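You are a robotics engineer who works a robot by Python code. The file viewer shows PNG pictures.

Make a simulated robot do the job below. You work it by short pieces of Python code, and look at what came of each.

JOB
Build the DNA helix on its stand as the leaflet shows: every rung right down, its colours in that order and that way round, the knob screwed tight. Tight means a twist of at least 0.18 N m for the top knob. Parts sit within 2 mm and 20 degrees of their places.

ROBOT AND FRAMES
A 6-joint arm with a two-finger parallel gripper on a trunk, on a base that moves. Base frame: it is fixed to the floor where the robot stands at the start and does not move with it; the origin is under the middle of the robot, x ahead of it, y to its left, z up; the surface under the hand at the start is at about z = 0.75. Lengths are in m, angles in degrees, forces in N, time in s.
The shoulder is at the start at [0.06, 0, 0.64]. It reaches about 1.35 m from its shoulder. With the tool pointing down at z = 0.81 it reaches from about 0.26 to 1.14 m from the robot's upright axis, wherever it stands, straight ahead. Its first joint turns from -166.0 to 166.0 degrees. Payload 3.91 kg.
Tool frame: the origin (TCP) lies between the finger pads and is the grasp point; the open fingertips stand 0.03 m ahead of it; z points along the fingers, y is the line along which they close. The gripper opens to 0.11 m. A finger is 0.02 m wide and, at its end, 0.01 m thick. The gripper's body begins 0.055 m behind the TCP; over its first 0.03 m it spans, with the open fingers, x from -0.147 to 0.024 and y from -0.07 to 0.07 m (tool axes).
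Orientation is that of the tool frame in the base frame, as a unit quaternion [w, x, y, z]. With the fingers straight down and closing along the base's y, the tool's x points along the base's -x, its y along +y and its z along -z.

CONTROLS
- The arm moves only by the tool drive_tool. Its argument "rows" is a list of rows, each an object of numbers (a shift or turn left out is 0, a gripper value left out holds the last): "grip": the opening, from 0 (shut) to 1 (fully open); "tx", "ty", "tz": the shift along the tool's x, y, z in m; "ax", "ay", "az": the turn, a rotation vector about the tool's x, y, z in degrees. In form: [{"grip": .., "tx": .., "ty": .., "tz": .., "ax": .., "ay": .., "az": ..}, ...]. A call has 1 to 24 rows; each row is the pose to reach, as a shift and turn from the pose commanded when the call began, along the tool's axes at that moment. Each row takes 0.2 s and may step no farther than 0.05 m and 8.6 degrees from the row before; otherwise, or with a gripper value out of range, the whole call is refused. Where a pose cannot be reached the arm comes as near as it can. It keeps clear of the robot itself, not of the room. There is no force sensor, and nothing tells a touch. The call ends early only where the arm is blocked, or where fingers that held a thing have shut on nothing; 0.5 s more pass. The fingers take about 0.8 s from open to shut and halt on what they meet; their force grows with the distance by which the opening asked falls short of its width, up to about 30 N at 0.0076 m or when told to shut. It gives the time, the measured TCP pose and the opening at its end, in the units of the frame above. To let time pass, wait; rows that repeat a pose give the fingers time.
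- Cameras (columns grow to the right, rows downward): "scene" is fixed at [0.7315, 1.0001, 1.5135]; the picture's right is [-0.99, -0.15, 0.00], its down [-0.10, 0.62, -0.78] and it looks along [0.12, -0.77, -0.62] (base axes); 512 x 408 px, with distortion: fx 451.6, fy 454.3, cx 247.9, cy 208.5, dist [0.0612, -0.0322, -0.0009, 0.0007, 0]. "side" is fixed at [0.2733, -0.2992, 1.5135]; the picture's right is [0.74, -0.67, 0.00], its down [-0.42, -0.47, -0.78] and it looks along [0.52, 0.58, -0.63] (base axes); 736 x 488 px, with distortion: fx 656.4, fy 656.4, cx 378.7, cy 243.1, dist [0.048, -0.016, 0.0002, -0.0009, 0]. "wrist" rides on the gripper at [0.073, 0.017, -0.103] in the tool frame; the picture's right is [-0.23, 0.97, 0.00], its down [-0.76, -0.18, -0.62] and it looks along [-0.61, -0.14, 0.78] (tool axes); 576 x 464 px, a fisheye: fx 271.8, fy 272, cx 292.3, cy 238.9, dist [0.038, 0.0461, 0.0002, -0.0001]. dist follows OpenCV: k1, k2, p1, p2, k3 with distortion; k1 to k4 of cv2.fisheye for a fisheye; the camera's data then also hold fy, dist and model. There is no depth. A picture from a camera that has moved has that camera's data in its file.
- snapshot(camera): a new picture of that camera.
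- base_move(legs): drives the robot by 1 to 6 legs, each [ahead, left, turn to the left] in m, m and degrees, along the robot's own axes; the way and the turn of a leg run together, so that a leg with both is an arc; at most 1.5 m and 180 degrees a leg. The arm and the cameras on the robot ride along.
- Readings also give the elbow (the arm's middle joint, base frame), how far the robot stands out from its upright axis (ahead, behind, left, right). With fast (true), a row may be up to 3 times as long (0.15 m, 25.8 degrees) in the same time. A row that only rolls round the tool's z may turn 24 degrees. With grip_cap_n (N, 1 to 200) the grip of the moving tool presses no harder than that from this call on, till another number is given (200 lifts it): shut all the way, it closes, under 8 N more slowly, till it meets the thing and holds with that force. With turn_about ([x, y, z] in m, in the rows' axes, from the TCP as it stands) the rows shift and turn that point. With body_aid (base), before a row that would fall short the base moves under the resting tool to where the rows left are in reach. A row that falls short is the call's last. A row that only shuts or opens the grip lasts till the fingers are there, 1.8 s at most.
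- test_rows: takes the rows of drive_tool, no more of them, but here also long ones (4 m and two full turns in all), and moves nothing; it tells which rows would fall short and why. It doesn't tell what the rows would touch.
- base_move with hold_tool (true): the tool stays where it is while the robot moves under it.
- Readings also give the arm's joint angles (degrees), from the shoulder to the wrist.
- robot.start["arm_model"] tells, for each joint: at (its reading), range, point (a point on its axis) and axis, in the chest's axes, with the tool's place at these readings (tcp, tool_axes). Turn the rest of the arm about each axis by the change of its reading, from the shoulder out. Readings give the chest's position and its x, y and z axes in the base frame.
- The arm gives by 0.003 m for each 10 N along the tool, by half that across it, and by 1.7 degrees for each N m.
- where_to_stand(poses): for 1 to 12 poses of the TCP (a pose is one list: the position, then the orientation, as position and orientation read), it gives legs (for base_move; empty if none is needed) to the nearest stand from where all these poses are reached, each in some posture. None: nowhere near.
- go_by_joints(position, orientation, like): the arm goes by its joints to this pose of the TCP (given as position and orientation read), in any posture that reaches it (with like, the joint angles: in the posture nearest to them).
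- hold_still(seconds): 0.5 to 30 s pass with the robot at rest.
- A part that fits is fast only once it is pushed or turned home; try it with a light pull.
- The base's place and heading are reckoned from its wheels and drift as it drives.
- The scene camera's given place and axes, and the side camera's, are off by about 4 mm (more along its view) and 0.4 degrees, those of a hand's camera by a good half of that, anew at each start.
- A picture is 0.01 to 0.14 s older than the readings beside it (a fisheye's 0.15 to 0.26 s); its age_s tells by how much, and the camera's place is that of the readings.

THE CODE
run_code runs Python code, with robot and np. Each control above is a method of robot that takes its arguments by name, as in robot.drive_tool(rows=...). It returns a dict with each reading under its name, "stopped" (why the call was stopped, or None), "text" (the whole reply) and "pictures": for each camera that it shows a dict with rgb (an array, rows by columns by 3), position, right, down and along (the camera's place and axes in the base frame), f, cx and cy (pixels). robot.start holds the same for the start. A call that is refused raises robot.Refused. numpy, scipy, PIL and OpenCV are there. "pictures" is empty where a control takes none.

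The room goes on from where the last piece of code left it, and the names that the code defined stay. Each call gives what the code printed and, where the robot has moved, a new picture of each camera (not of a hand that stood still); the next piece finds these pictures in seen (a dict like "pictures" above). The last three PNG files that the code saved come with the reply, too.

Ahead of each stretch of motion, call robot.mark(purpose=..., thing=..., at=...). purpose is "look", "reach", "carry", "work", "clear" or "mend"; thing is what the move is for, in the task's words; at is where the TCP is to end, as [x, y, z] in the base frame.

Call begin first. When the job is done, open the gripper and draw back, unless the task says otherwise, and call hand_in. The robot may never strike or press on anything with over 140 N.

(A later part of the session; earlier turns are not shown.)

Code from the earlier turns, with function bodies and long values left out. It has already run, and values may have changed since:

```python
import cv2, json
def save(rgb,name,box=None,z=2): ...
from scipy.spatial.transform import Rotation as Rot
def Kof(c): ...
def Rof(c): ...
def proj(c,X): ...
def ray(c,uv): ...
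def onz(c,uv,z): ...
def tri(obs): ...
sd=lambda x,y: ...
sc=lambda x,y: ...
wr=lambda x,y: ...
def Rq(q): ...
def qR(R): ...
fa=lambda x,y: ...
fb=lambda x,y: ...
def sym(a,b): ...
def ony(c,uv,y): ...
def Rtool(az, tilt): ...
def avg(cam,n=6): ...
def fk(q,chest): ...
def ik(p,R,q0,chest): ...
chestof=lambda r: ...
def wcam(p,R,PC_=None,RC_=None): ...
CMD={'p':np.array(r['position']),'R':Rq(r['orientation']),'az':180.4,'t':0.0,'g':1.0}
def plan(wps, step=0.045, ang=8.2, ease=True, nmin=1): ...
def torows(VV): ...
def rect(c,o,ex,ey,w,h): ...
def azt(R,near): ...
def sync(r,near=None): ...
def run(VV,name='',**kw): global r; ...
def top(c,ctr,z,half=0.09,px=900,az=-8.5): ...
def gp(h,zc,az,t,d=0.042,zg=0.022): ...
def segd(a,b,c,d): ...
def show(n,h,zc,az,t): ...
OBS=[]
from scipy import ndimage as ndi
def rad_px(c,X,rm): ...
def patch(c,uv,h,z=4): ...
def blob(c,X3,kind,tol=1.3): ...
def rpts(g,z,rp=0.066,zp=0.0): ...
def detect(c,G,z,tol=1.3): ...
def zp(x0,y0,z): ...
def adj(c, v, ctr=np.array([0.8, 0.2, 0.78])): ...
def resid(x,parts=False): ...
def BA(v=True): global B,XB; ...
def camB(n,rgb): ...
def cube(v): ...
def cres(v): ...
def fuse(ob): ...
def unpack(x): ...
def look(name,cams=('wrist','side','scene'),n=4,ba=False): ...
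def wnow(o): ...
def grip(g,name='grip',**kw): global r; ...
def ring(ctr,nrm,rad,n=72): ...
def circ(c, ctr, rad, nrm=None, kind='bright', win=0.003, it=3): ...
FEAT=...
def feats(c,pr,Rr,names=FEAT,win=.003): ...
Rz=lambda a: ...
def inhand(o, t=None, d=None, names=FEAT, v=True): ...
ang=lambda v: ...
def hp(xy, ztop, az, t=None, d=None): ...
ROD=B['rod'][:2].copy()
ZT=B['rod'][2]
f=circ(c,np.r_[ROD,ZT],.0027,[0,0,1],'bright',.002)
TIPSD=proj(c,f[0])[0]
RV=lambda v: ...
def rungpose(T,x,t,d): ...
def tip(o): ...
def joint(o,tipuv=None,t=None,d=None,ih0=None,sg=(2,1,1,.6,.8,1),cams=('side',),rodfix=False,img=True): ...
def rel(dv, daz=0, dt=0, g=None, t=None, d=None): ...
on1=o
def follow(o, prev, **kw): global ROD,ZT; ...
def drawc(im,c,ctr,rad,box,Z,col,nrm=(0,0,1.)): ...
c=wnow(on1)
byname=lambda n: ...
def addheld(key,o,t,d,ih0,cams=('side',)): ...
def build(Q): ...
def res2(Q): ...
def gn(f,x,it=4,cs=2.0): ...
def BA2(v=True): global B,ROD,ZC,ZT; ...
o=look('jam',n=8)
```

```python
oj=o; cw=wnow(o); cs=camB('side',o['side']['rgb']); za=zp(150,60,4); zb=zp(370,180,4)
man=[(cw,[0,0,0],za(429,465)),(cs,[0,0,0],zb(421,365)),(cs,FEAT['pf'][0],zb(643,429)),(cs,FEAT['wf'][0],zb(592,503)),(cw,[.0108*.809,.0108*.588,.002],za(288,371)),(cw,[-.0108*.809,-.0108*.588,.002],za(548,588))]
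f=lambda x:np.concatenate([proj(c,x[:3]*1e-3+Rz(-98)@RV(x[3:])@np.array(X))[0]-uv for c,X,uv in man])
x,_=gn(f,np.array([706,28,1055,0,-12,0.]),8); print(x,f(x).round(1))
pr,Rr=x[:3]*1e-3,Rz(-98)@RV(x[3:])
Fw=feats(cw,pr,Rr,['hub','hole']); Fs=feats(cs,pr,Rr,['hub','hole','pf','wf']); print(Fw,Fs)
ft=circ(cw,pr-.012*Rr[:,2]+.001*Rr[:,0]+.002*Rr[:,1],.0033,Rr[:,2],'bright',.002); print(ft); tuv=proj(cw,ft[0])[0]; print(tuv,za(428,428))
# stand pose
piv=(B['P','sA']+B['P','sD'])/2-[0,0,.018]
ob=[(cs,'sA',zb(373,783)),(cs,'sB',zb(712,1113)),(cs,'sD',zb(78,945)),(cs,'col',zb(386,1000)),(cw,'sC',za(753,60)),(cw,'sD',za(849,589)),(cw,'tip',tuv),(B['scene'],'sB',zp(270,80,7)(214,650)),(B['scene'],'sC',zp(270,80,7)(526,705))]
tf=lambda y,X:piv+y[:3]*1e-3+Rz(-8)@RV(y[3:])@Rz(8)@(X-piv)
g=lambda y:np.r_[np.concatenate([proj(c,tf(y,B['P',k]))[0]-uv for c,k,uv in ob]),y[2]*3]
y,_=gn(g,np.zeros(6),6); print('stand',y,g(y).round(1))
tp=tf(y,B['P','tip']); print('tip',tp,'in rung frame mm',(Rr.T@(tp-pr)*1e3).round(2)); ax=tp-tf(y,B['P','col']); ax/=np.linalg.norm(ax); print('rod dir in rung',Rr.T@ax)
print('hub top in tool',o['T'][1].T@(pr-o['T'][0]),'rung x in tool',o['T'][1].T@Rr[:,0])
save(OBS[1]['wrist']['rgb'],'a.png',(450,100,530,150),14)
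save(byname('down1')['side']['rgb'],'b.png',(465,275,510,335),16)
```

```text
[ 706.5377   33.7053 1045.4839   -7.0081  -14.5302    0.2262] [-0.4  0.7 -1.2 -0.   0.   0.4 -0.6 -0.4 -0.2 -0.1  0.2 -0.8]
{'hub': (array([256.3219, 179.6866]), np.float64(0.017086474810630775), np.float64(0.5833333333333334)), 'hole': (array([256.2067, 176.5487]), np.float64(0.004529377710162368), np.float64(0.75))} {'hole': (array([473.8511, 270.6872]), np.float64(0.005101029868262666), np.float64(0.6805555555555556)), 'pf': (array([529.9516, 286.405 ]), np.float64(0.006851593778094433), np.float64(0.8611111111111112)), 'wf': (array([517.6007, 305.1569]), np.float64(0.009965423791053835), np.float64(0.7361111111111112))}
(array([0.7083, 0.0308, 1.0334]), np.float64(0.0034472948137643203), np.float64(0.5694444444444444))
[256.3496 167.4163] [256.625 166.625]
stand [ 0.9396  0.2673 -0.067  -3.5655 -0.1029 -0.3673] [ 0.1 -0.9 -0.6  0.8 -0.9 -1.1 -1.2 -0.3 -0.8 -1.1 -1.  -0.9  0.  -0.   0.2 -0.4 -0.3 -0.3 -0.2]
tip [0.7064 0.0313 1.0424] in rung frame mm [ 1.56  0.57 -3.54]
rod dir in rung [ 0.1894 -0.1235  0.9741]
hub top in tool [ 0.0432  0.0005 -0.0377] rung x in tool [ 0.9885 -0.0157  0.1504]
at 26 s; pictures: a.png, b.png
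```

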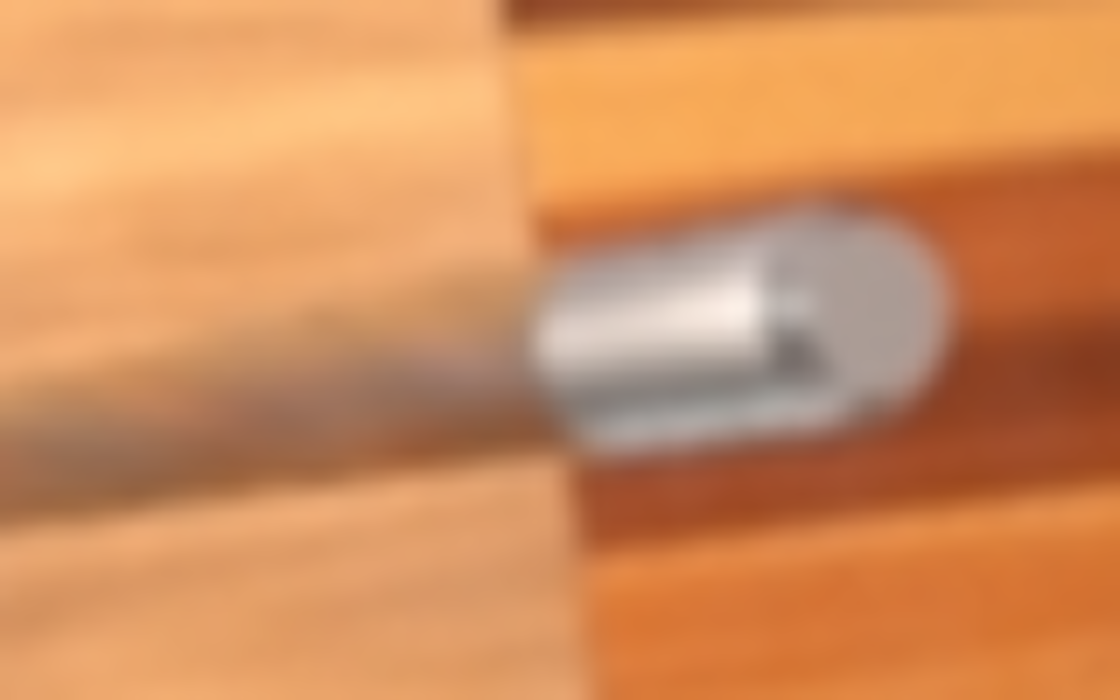

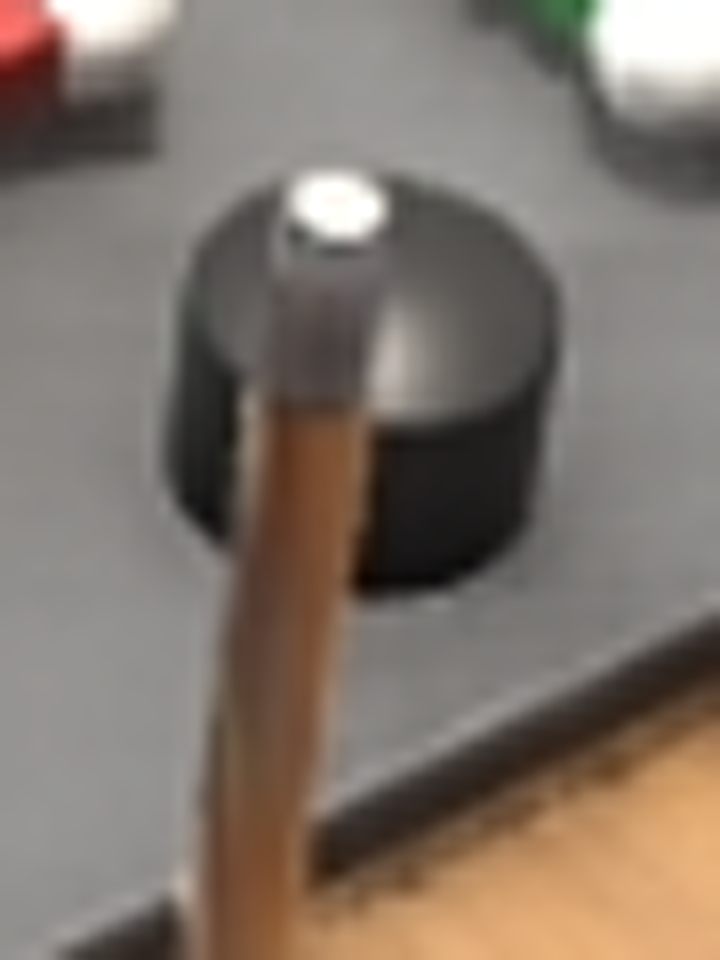

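```python
def edgepts(c,pr,Rr,rad,kind,z=0,win=.002,n=72):
    im=c['rgb'].astype(np.float32); F={'bright':im.min(2),'dark':-im.mean(2)}[kind]
    a=np.arange(n)*2*np.pi/n; U=np.cos(a)[:,None]*Rr[:,0]+np.sin(a)[:,None]*Rr[:,1]; t=np.linspace(-win,win,61)
    X=pr+z*Rr[:,2]+U[:,None]*(rad+t)[None,:,None]; uv=proj(c,X.reshape(-1,3)); v=ndi.map_coordinates(F,[uv[:,1],uv[:,0]],order=3).reshape(n,-1)
    gr=-ndi.gaussian_filter1d(v,3,axis=1,order=1,mode='nearest'); j=gr.argmax(1); ok=(j>1)&(j<59)&(gr.max(1)>.2*np.percentile(gr.max(1),80))
    return uv.reshape(n,-1,2)[np.arange(n),j][ok]
def planer(c,uv,pr,Rr):
    d=ray(c,uv); k=((pr-c['position'])@Rr[:,2])/(d@Rr[:,2]); return np.linalg.norm(c['position']+d*k[:,None]-pr,axis=1)
for rollsg in (10,.01):
    xx=x.copy()
    for _ in range(2):
        pr,Rr=xx[:3]*1e-3,Rz(-98)@RV(xx[3:]); Ew=edgepts(cw,pr,Rr,.0162,'bright'); Es=edgepts(cs,pr,Rr,.0162,'bright')
        def f2(v):
            pr,Rr=v[:3]*1e-3,Rz(-98)@RV(v[3:])
            return np.r_[(planer(cw,Ew,pr,Rr)-.0162)*1e3/.3,(planer(cs,Es,pr,Rr)-.0163)*1e3/1.2,(proj(cs,pr+Rr@FEAT['pf'][0])[0]-Fs['pf'][0])/.3,(proj(cs,pr+Rr@FEAT['wf'][0])[0]-Fs['wf'][0])/.3,v[3]/rollsg]
        xx,sv=gn(f2,xx,6)
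    pr,Rr=xx[:3]*1e-3,Rz(-98)@RV(xx[3:])
    print(xx.round(2),sv.round(2),'cost',(f2(xx)**2).sum().round(1),f2(xx)[-5:].round(1),'tip in rung',(Rr.T@(tp-pr)*1e3).round(2))
    if rollsg==10: xj=xx.copy()
pr,Rr=xj[:3]*1e-3,Rz(-98)@RV(xj[3:])
for c,box,Z,nm in((cs,(440,245,545,325),12,'a.png'),(cw,(185,100,335,245),7,'b.png')):
    im=cv2.resize(np.ascontiguousarray(c['rgb'][box[1]:box[3],box[0]:box[2]]),None,fx=Z,fy=Z,interpolation=cv2.INTER_CUBIC)
    drawc(im,c,pr,.016,box,Z,(0,0,255),Rr[:,2]); drawc(im,c,pr-.024*Rr[:,2],.016,box,Z,(0,255,0),Rr[:,2]); drawc(im,c,tp,.0028,box,Z,(255,0,0),ax); drawc(im,c,pr,.0044,box,Z,(0,0,255),Rr[:,2]); save(im,nm,z=1)
for k in('wn','pn'): print(k,'in tool',o['T'][1].T@(pr+Rr@FEAT[k][0]-o['T'][0]),proj(B['scene'],pr+Rr@FEAT[k][0]),zp(270,80,7)(420,312))
print('arm ctr at hub in tool',o['T'][1].T@(pr-.012*Rr[:,2]-o['T'][0]),o['T'][1].T@Rr[:,0])
```

```text
[ 706.54   33.69 1045.73   -0.11  -13.61    0.4 ] [0.06 0.05 0.12 0.49 0.24 0.29] cost 70.9 [ 0.6 -0.6 -0.4  0.7 -0. ] tip in rung [ 1.54  0.17 -3.79]
[ 706.53   33.69 1045.72   -0.    -13.61    0.39] [0.06 0.05 0.11 0.01 0.24 0.29] cost 70.4 [ 0.5 -0.7 -0.4  0.8 -0. ] tip in rung [ 1.54  0.16 -3.78]
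wn in tool [-0.0238  0.0007 -0.037 ] [[319.7654 127.191 ]] [329.5714 124.1429]
pn in tool [-0.0186  0.0211 -0.0482] [[329.4723 123.4115]] [329.5714 124.1429]
arm ctr at hub in tool [ 0.0413  0.0005 -0.0261] [ 0.9862 -0.0037  0.1655]
at 26 s; pictures: a.png, b.png
```

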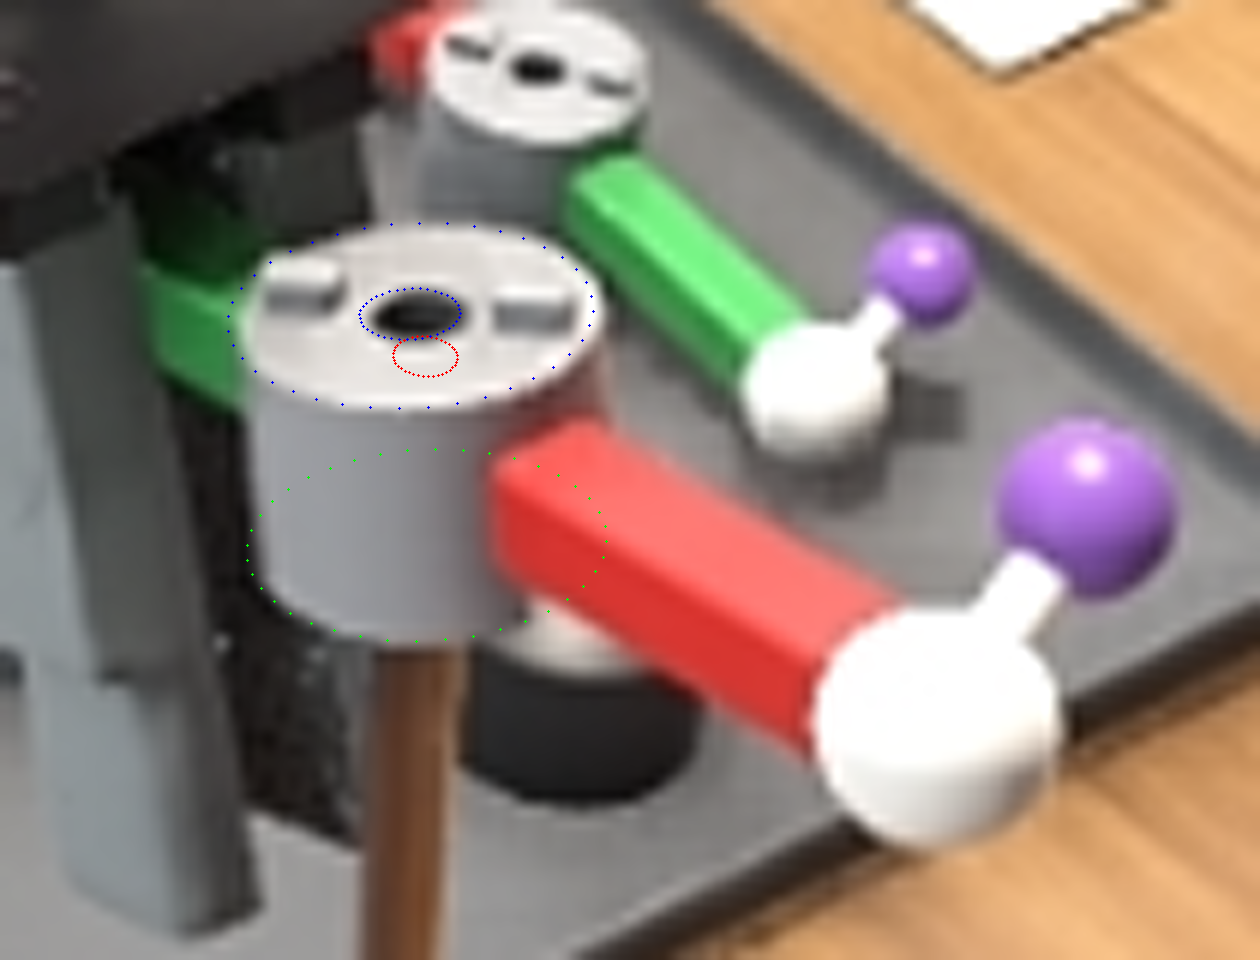

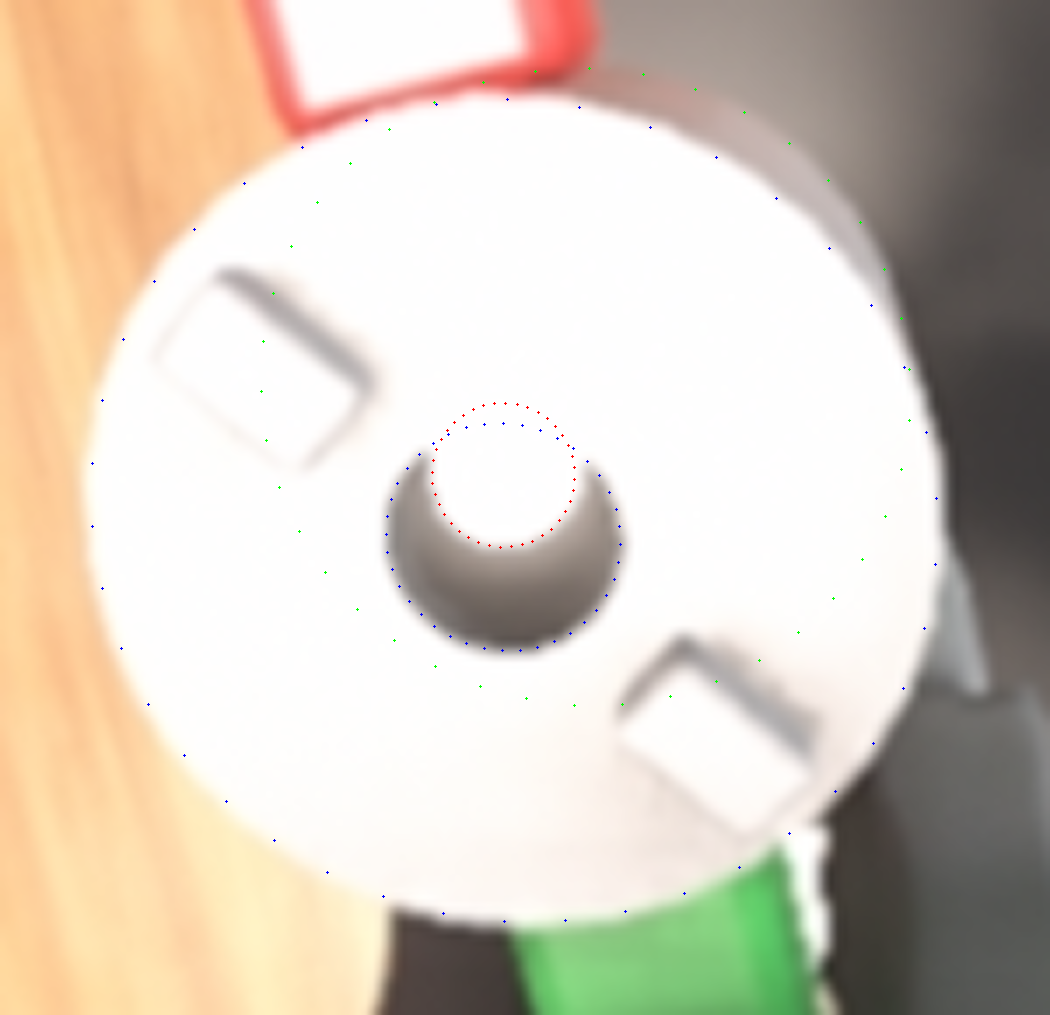

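```python
pT,RT=oj['T']; az_,t_=azt(RT,-98); CMD.update(p=pT.copy(),R=RT.copy(),az=az_,t=t_); print(CMD)
mid=pr-.0125*Rr[:,2]; MIDT=RT.T@(mid-pT); RRT=RT.T@Rr; TOPT=RT.T@(pr-pT)
m0=B['P','tip']-[0,0,.0087]; resd=mid-tf(y,m0); print('residual',resd)
VV=[]
for a in (.08,.2,.35,.5,.65,.78,.88,.95,1):
    ya=y.copy(); ya[3:5]*=(1-a); ya[2]*=(1-a); m=tf(ya,m0)+resd; t=t_-13.6*a; az=az_-.5*a
    VV.append(np.r_[m-Rtool(az,t)@MIDT,az,t,0])
VV=np.array(VV); print(VV[[0,-1]],m)
robot.mark(purpose="mend",thing="rung 1 (red-green)",at=list(VV[-1,:3]))
run(VV,'level')
o=look('level',n=8)
save(o['wrist']['rgb'],'a.png',(150,60,390,300),4)
save(np.hstack([o['side']['rgb'][180:488,370:570],byname('thread1')['side']['rgb'][180:488,370:570]]),'b.png',z=4)
```

```text
{'p': array([0.7101, 0.0583, 0.9938]), 'R': array([[-0.1237, -0.9905, -0.0593],
       [-0.9112,  0.137 , -0.3885],
       [ 0.393 ,  0.0059, -0.9195]]), 'az': np.float64(-97.87677361376888), 't': np.float64(23.13819873154394), 'g': 0.0}
residual [-0.0002  0.     -0.0001]
[[  0.7103   0.0576   0.994  -97.9168  22.0502   0.    ]
 [  0.7099   0.0493   0.9969 -98.3768   9.5382   0.    ]] [0.7041 0.0134 1.029 ]
level t 28.5 pos [0.7095, 0.0479, 0.9959] err mm [-0.4 -1.4 -1. ] deg [-1.52  0.08  0.24] w 0.011 q [-5.1, 4.7, 0.0, 93.1, -9.2, 88.4, -54.4]
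level fused [0.7095 0.0476 0.9955] err [-0.4 -1.6 -1.4] [-1.6   0.08  0.22]
at 28 s; pictures: scene, wrist, side, a.png, b.png
```

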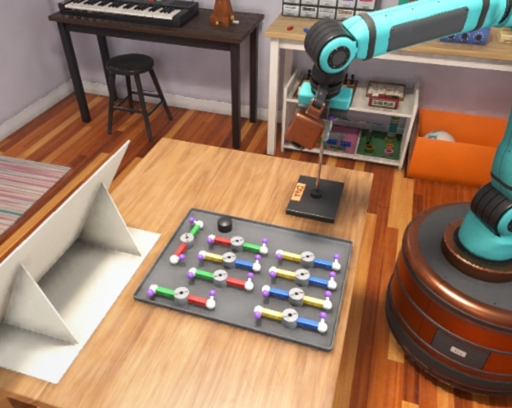

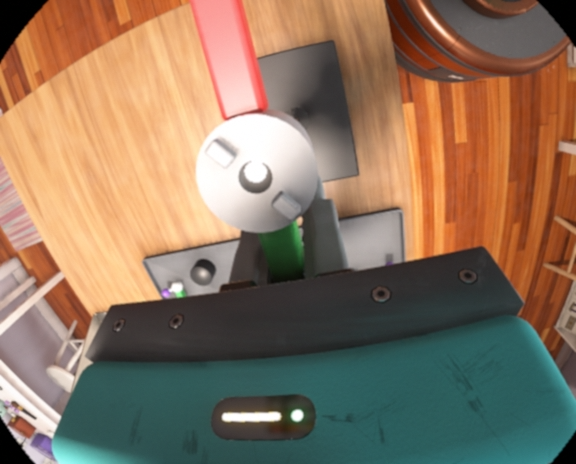

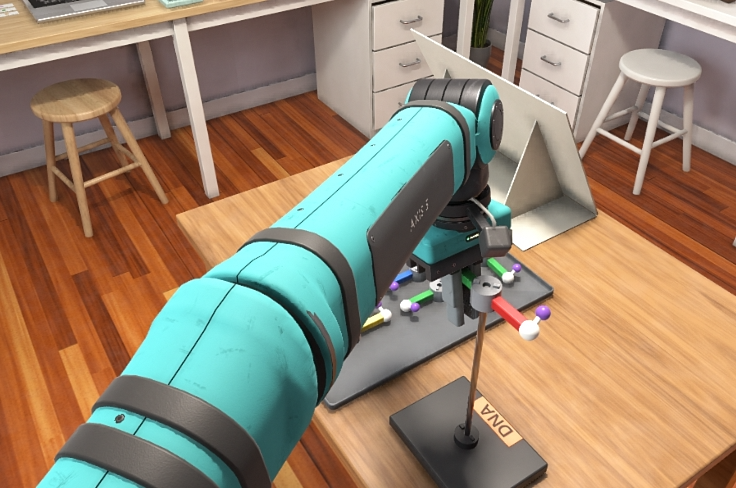

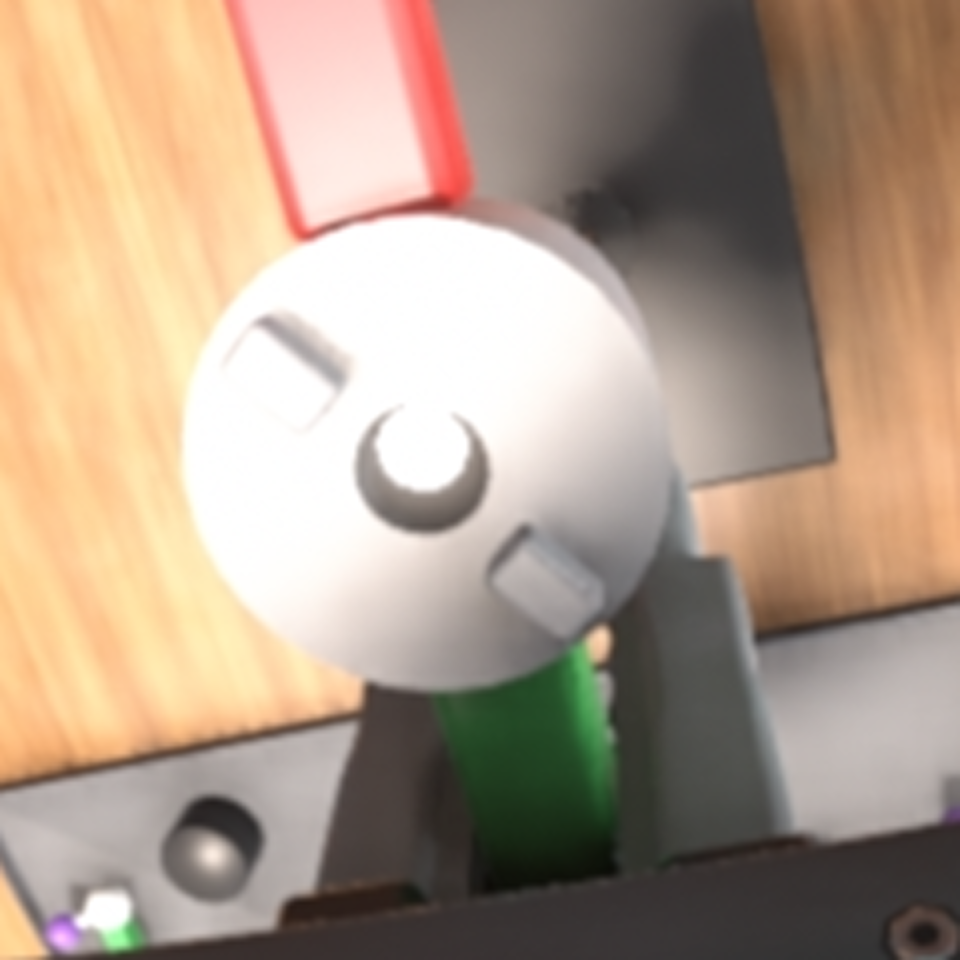

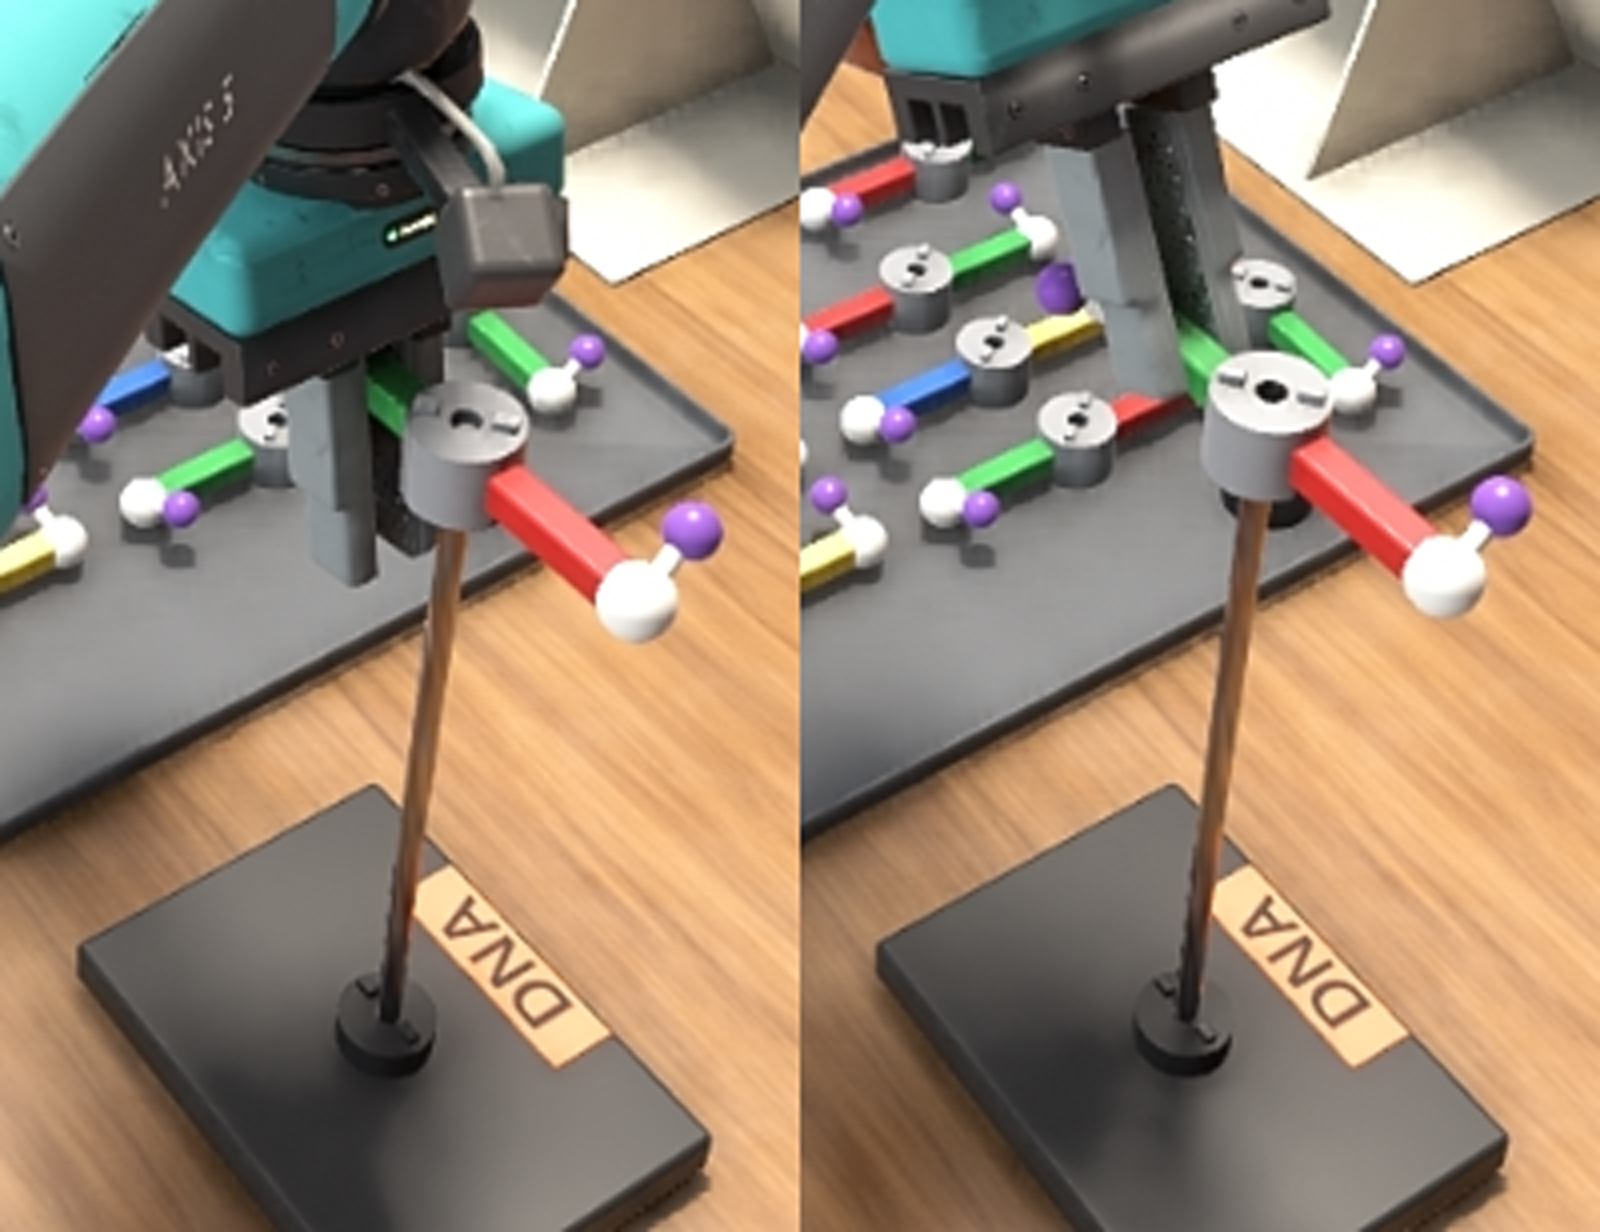

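```python
def fitrung(o,pr,Rr,cams=('side',),v=True):
    cw=wnow(o); CS={n:camB(n,o[n]['rgb']) for n in cams}
    for _ in range(2):
        Ew=edgepts(cw,pr,Rr,.0162,'bright'); Eh=edgepts(cw,pr,Rr,.0044,'dark',win=.001)
        Fs={n:{k:a for k,a in feats(c,pr,Rr,['hub','pf','wf','pn']).items() if a[2]>.55} for n,c in CS.items()}
        def f2(v):
            p_,R_=pr+v[:3]*1e-3,Rr@RV(v[3:])
            return np.concatenate([(planer(cw,Ew,p_,R_)-.0162)*1e3/.5,(planer(cw,Eh,p_,R_)-.0044)*1e3/.5,[v[3]/1,v[4]/10,v[5]/3]]+[(proj(CS[n],p_+R_@FEAT[k][0])[0]-a[0])/.3 for n,F in Fs.items() for k,a in F.items()])
        xx,sv=gn(f2,np.zeros(6),6); pr,Rr=pr+xx[:3]*1e-3,Rr@RV(xx[3:])
    print({n:list(F) for n,F in Fs.items()},'top',pr,'yaw,pitch,roll',Rot.from_matrix(Rr).as_euler('ZYX',degrees=True).round(2),'top in tool',(o['T'][1].T@(pr-o['T'][0])*1e3).round(1),'rel tilt %.2f'%np.degrees(np.arcsin((o['T'][1].T@Rr[:,0])[2])))
    return pr,Rr
pl,Rl=fitrung(o,o['T'][0]+o['T'][1]@TOPT,o['T'][1]@RRT)
cw=wnow(o); ft=circ(cw,onz(cw,za(425,445),ZT)[0],.003,[0,0,1],'bright',.001); print(ft,'tip in rung',(Rl.T@(ft[0]-pl)*1e3).round(2))
def standshift(o,ref='thread1',cam='side'):
    # shift and turn of the stand's plate, from its label and edges
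    c0=camB(cam,byname(ref)[cam]['rgb']); c1=camB(cam,o[cam]['rgb'])
    A=top(c0,B['P','col'],.768,.1,400,0)[...,0].astype(np.float32); C=top(c1,B['P','col'],.768,.1,400,0)[...,0].astype(np.float32)
    _,M=cv2.findTransformECC(A,C,np.eye(2,3,dtype=np.float32),cv2.MOTION_EUCLIDEAN,(3,100,1e-6),None,5)
    d=M@[199.5,199.5,1]-199.5; print('stand shift mm',(d*[.5,-.5]).round(2),'turn %.2f'%-np.degrees(np.arctan2(M[1,0],M[0,0])))
standshift(o); standshift(o,cam='scene')
```

```text
{'side': ['hub', 'pf', 'wf']} top [0.704  0.0128 1.0418] yaw,pitch,roll [-99.49  -2.92   1.02] top in tool [ 43.5   0.4 -38.7] rel tilt 8.21
(array([0.7045, 0.0122, 1.0378]), np.float64(0.003102957300875847), np.float64(0.7638888888888888)) tip in rung [ 0.32  0.57 -4.01]
stand shift mm [ 0.66 -0.69] turn 0.15
stand shift mm [ 0.08 -0.97] turn 0.32
at 28 s; pictures: none, as the robot has not moved
```

```python
def about(PT,dv,daz=0,dt=0,g=None):
    # waypoint: shift a point that rides with the tool by dv and turn the tool about it
    m=CMD['p']+CMD['R']@PT+np.array(dv); az,t=CMD['az']+daz,CMD['t']+dt
    return (m-Rtool(az,t)@PT,az,t,g)
olev=o
run(plan([about(MIDT,[.0003,-.0003,-.001],daz=.5,dt=-1.8),about(MIDT,[.0004,-.0004,-.005],daz=.8,dt=-2.2)],step=.002,ang=1.2,ease=False),'probe')
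o=look('probe',n=8)
pl,Rl=fitrung(o,o['T'][0]+o['T'][1]@TOPT,o['T'][1]@RRT); standshift(o)
save(o['wrist']['rgb'],'a.png',(150,60,390,300),4)
save(o['side']['rgb'],'b.png',(420,220,570,360),7)
```

```text
probe t 29.6 pos [0.7094, 0.0495, 0.9931] err mm [-0.5 -0.7 -0.2] deg [-1.92  0.12 -0.14] w 0.011 q [-4.8, 4.4, 0.0, 93.6, -7.8, 86.9, -55.3]
probe fused [0.7092 0.0492 0.9925] err [-0.7 -1.  -0.8] [-1.89  0.13 -0.15]
{'side': ['hub', 'pf', 'wf']} top [0.7038 0.0128 1.0377] yaw,pitch,roll [-97.71  -0.17   0.93] top in tool [ 43.5   0.3 -38.6] rel tilt 9.06
stand shift mm [ 0.7  -0.69] turn 0.16
at 30 s; pictures: scene, wrist, side, a.png, b.png
```

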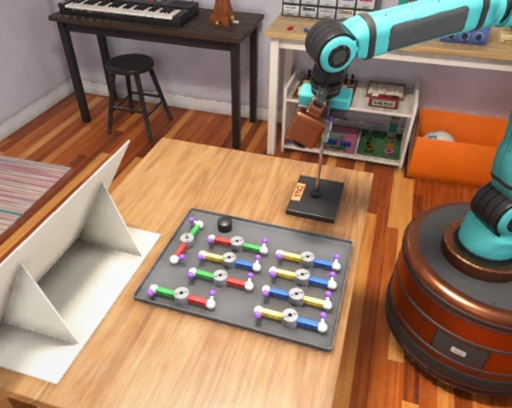

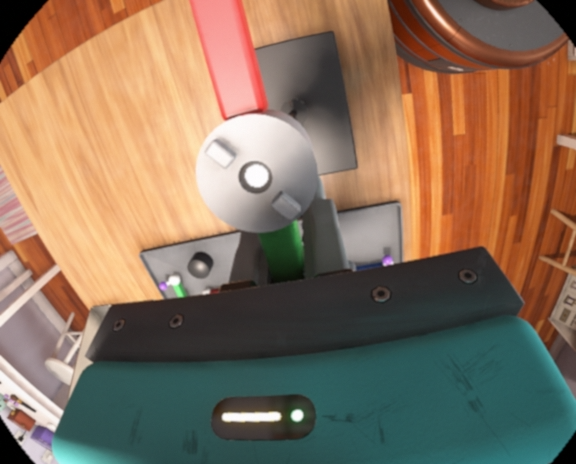

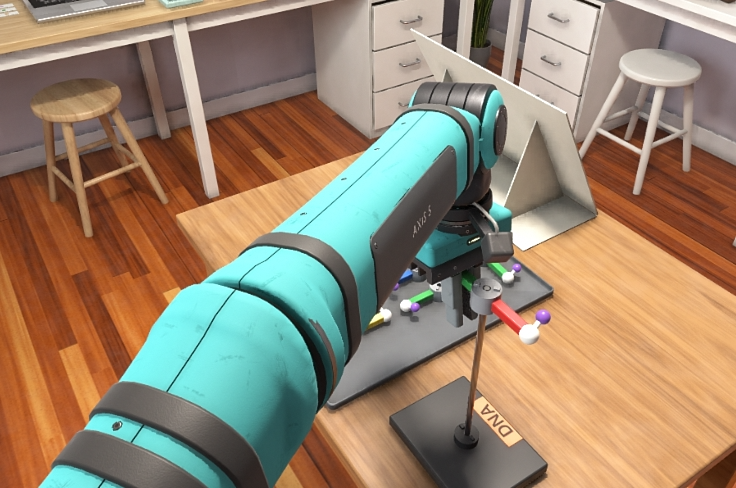

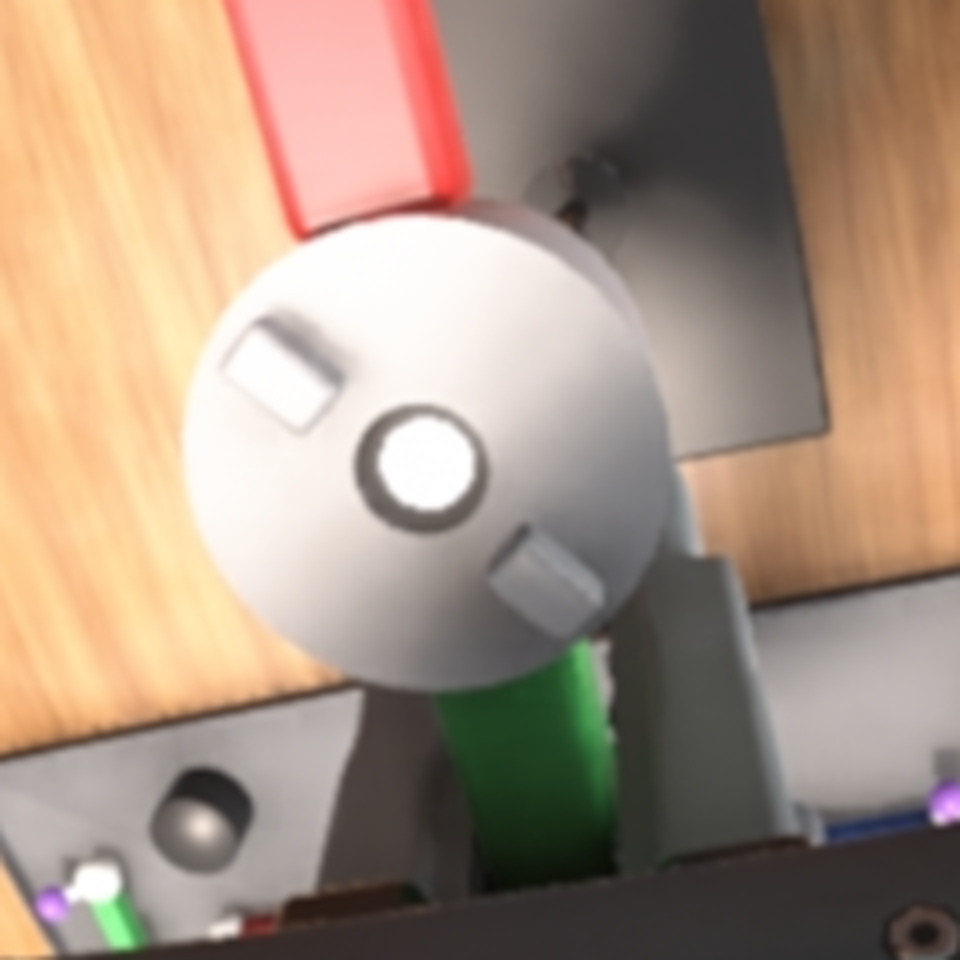

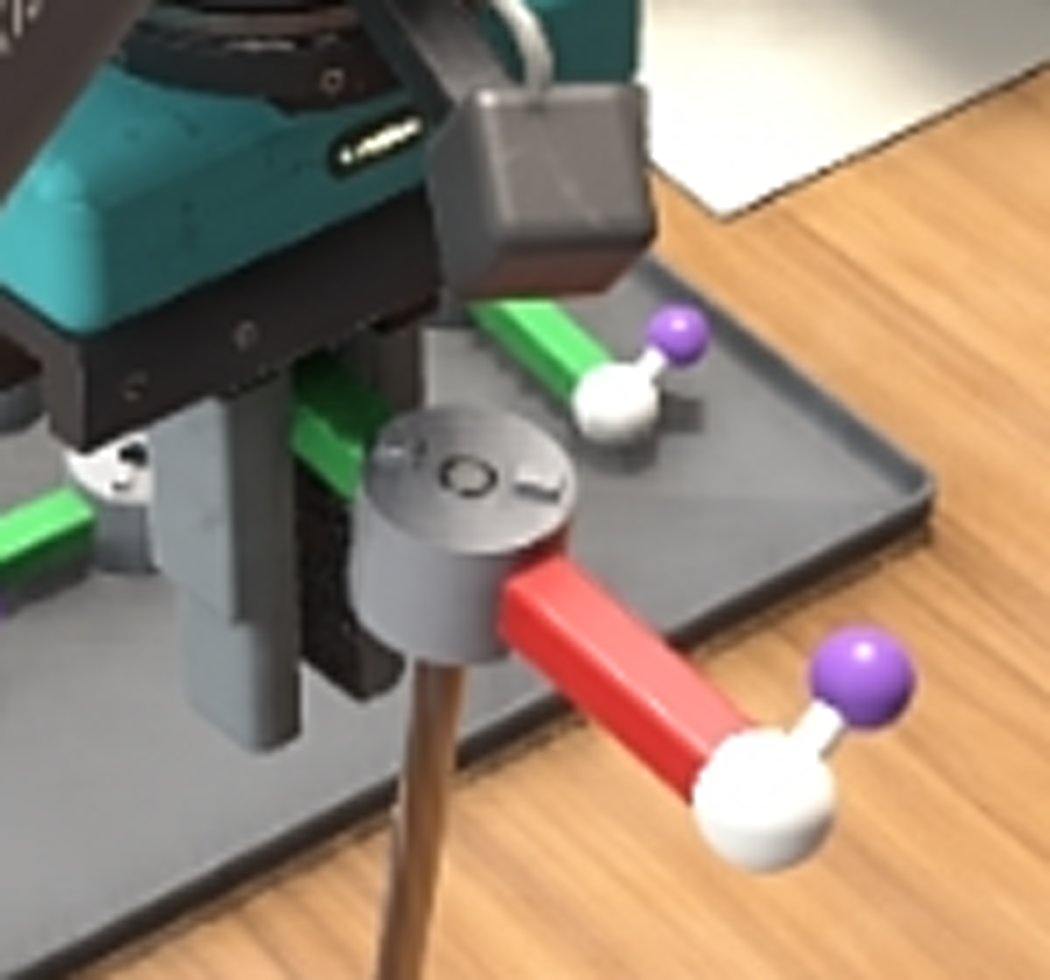

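```python
opr=o
robot.mark(purpose="carry",thing="rung 1 (red-green)",at=list(CMD['p']-[0,0,.06]))
run(plan([about(MIDT,[-.0001,0,-.025])],step=.005),'probe2')
o=look('probe2',n=8)
pl,Rl=fitrung(o,o['T'][0]+o['T'][1]@TOPT,o['T'][1]@RRT); standshift(o)
save(o['wrist']['rgb'],'a.png',(150,60,390,300),4)
save(o['side']['rgb'],'b.png',(420,220,570,360),7)
```

```text
probe2 t 31.2 pos [0.709, 0.0488, 0.967] err mm [-0.8 -1.4 -1.3] deg [-1.92  0.12 -0.14] w 0.011 q [-4.7, 4.5, 0.0, 96.1, -7.8, 84.3, -55.1]
probe2 fused [0.7089 0.0487 0.9668] err [-0.9 -1.4 -1.5] [-1.88  0.09 -0.08]
{'side': ['hub', 'pf', 'wf']} top [0.7035 0.0123 1.0124] yaw,pitch,roll [-97.13   0.52   1.15] top in tool [ 43.7   0.4 -39.1] rel tilt 9.74
stand shift mm [ 0.72 -0.71] turn 0.15
at 31 s; pictures: scene, wrist, side, a.png, b.png
```

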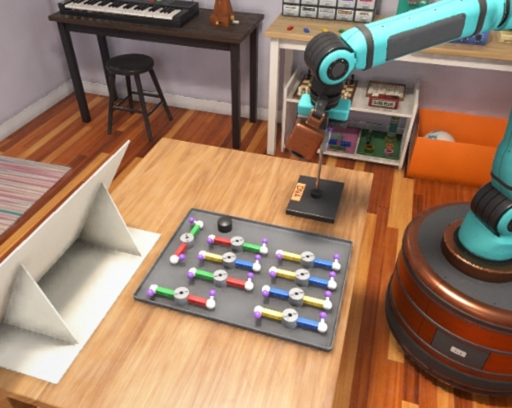

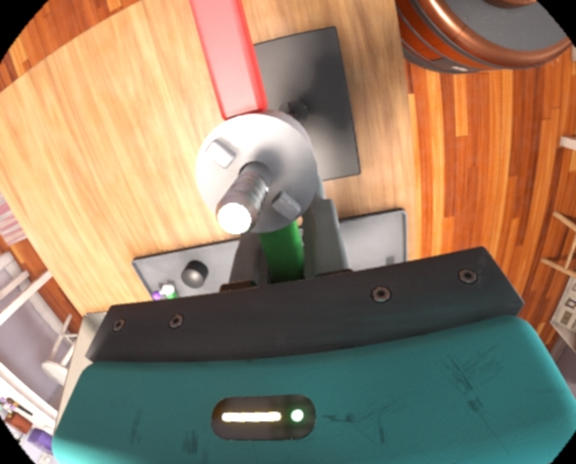

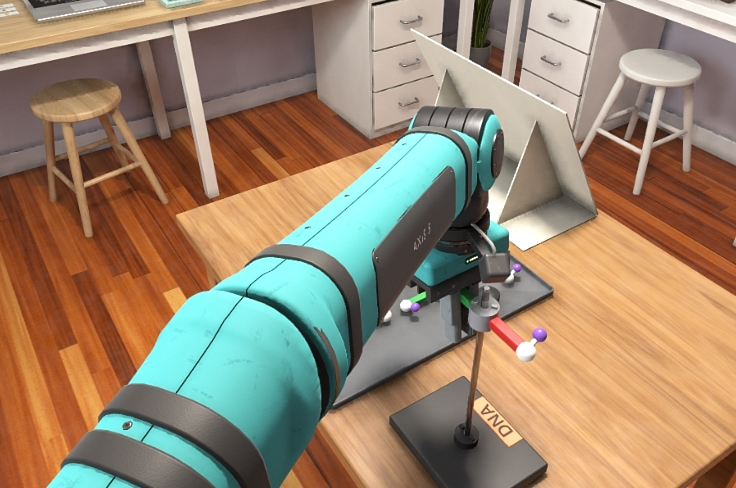

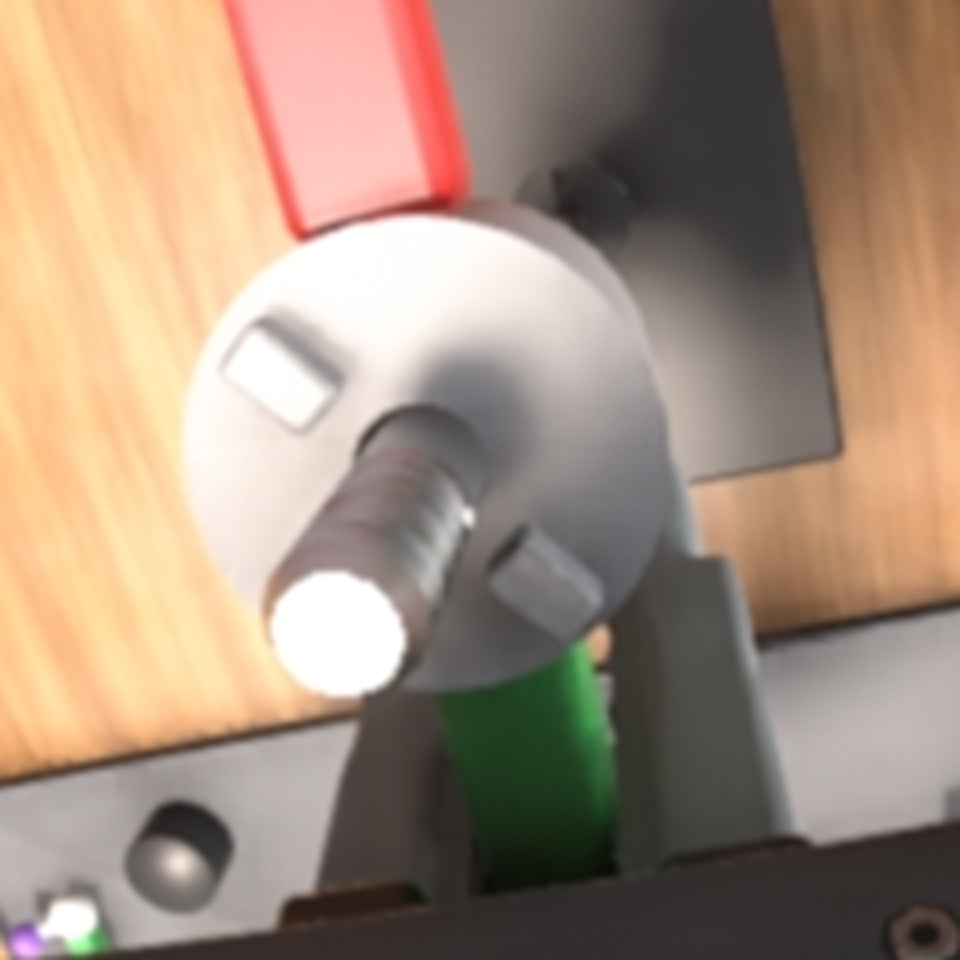

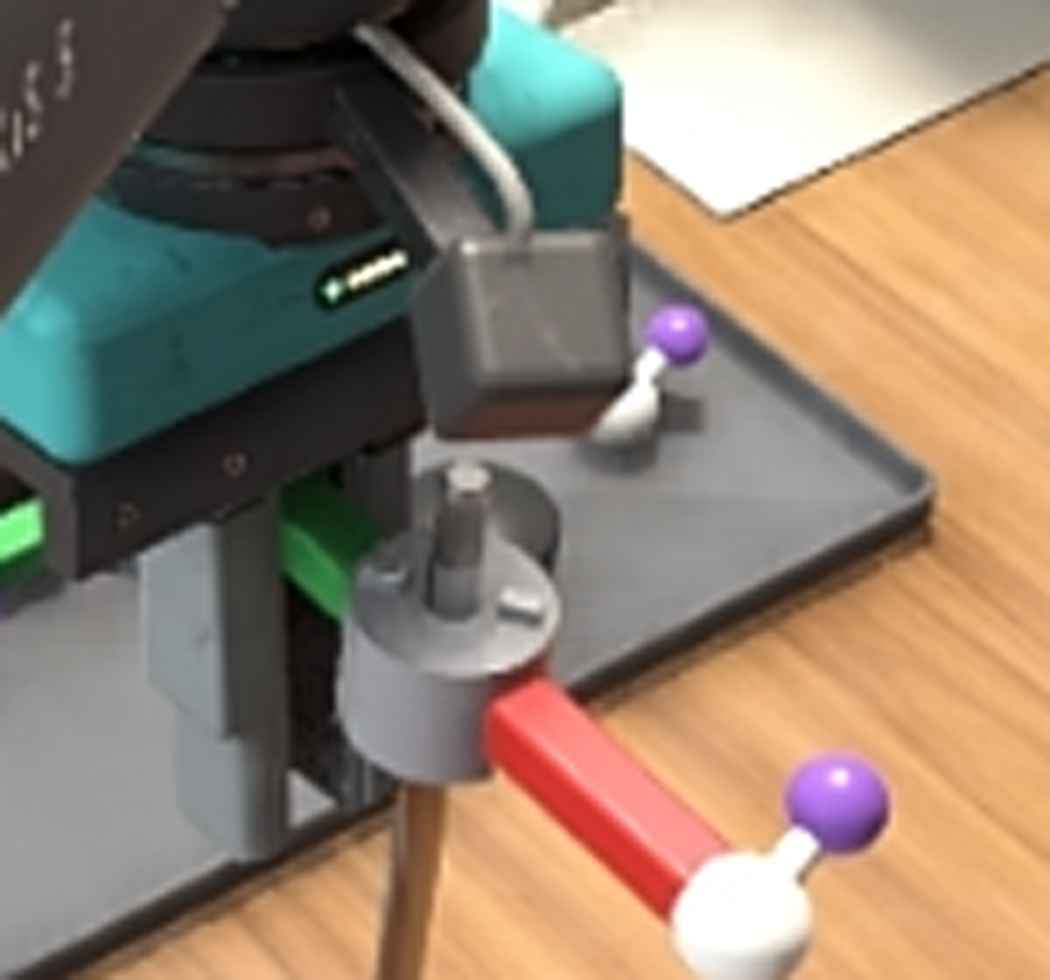

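```python
run(plan([about(MIDT,[0,.0003,-.04])],step=.008),'probe3')
o=look('probe3',n=4); standshift(o)
save(o['wrist']['rgb'],'c.png',(110,60,390,400),3)
assert abs(o['T'][0][2]-CMD['p'][2]+.0013)<.002
grip(0.16); r=robot.hold_still(seconds=0.5)
o=look('rel1',n=6)
save(o['wrist']['rgb'],'a.png',(180,0,420,240),4)
save(o['side']['rgb'],'b.png',(380,250,570,488),5)
```

```text
probe3 t 32.9 pos [0.7092, 0.0476, 0.9278] err mm [-0.6 -2.9 -0.5] deg [-2.01  0.05 -0.06] w 0.011 q [-4.7, 5.0, 0.0, 99.7, -8.0, 80.3, -54.5]
probe3 fused [0.7092 0.0479 0.9276] err [-0.7 -2.6 -0.7] [-2.07  0.06 -0.08]
stand shift mm [ 0.72 -0.78] turn 0.08
grip 0.0181 None
rel1 fused [0.7084 0.0478 0.9268] err [-1.4 -2.6 -1.5] [-1.63  0.16 -0.05]
at 34 s; pictures: scene, wrist, side, c.png, a.png, b.png
```

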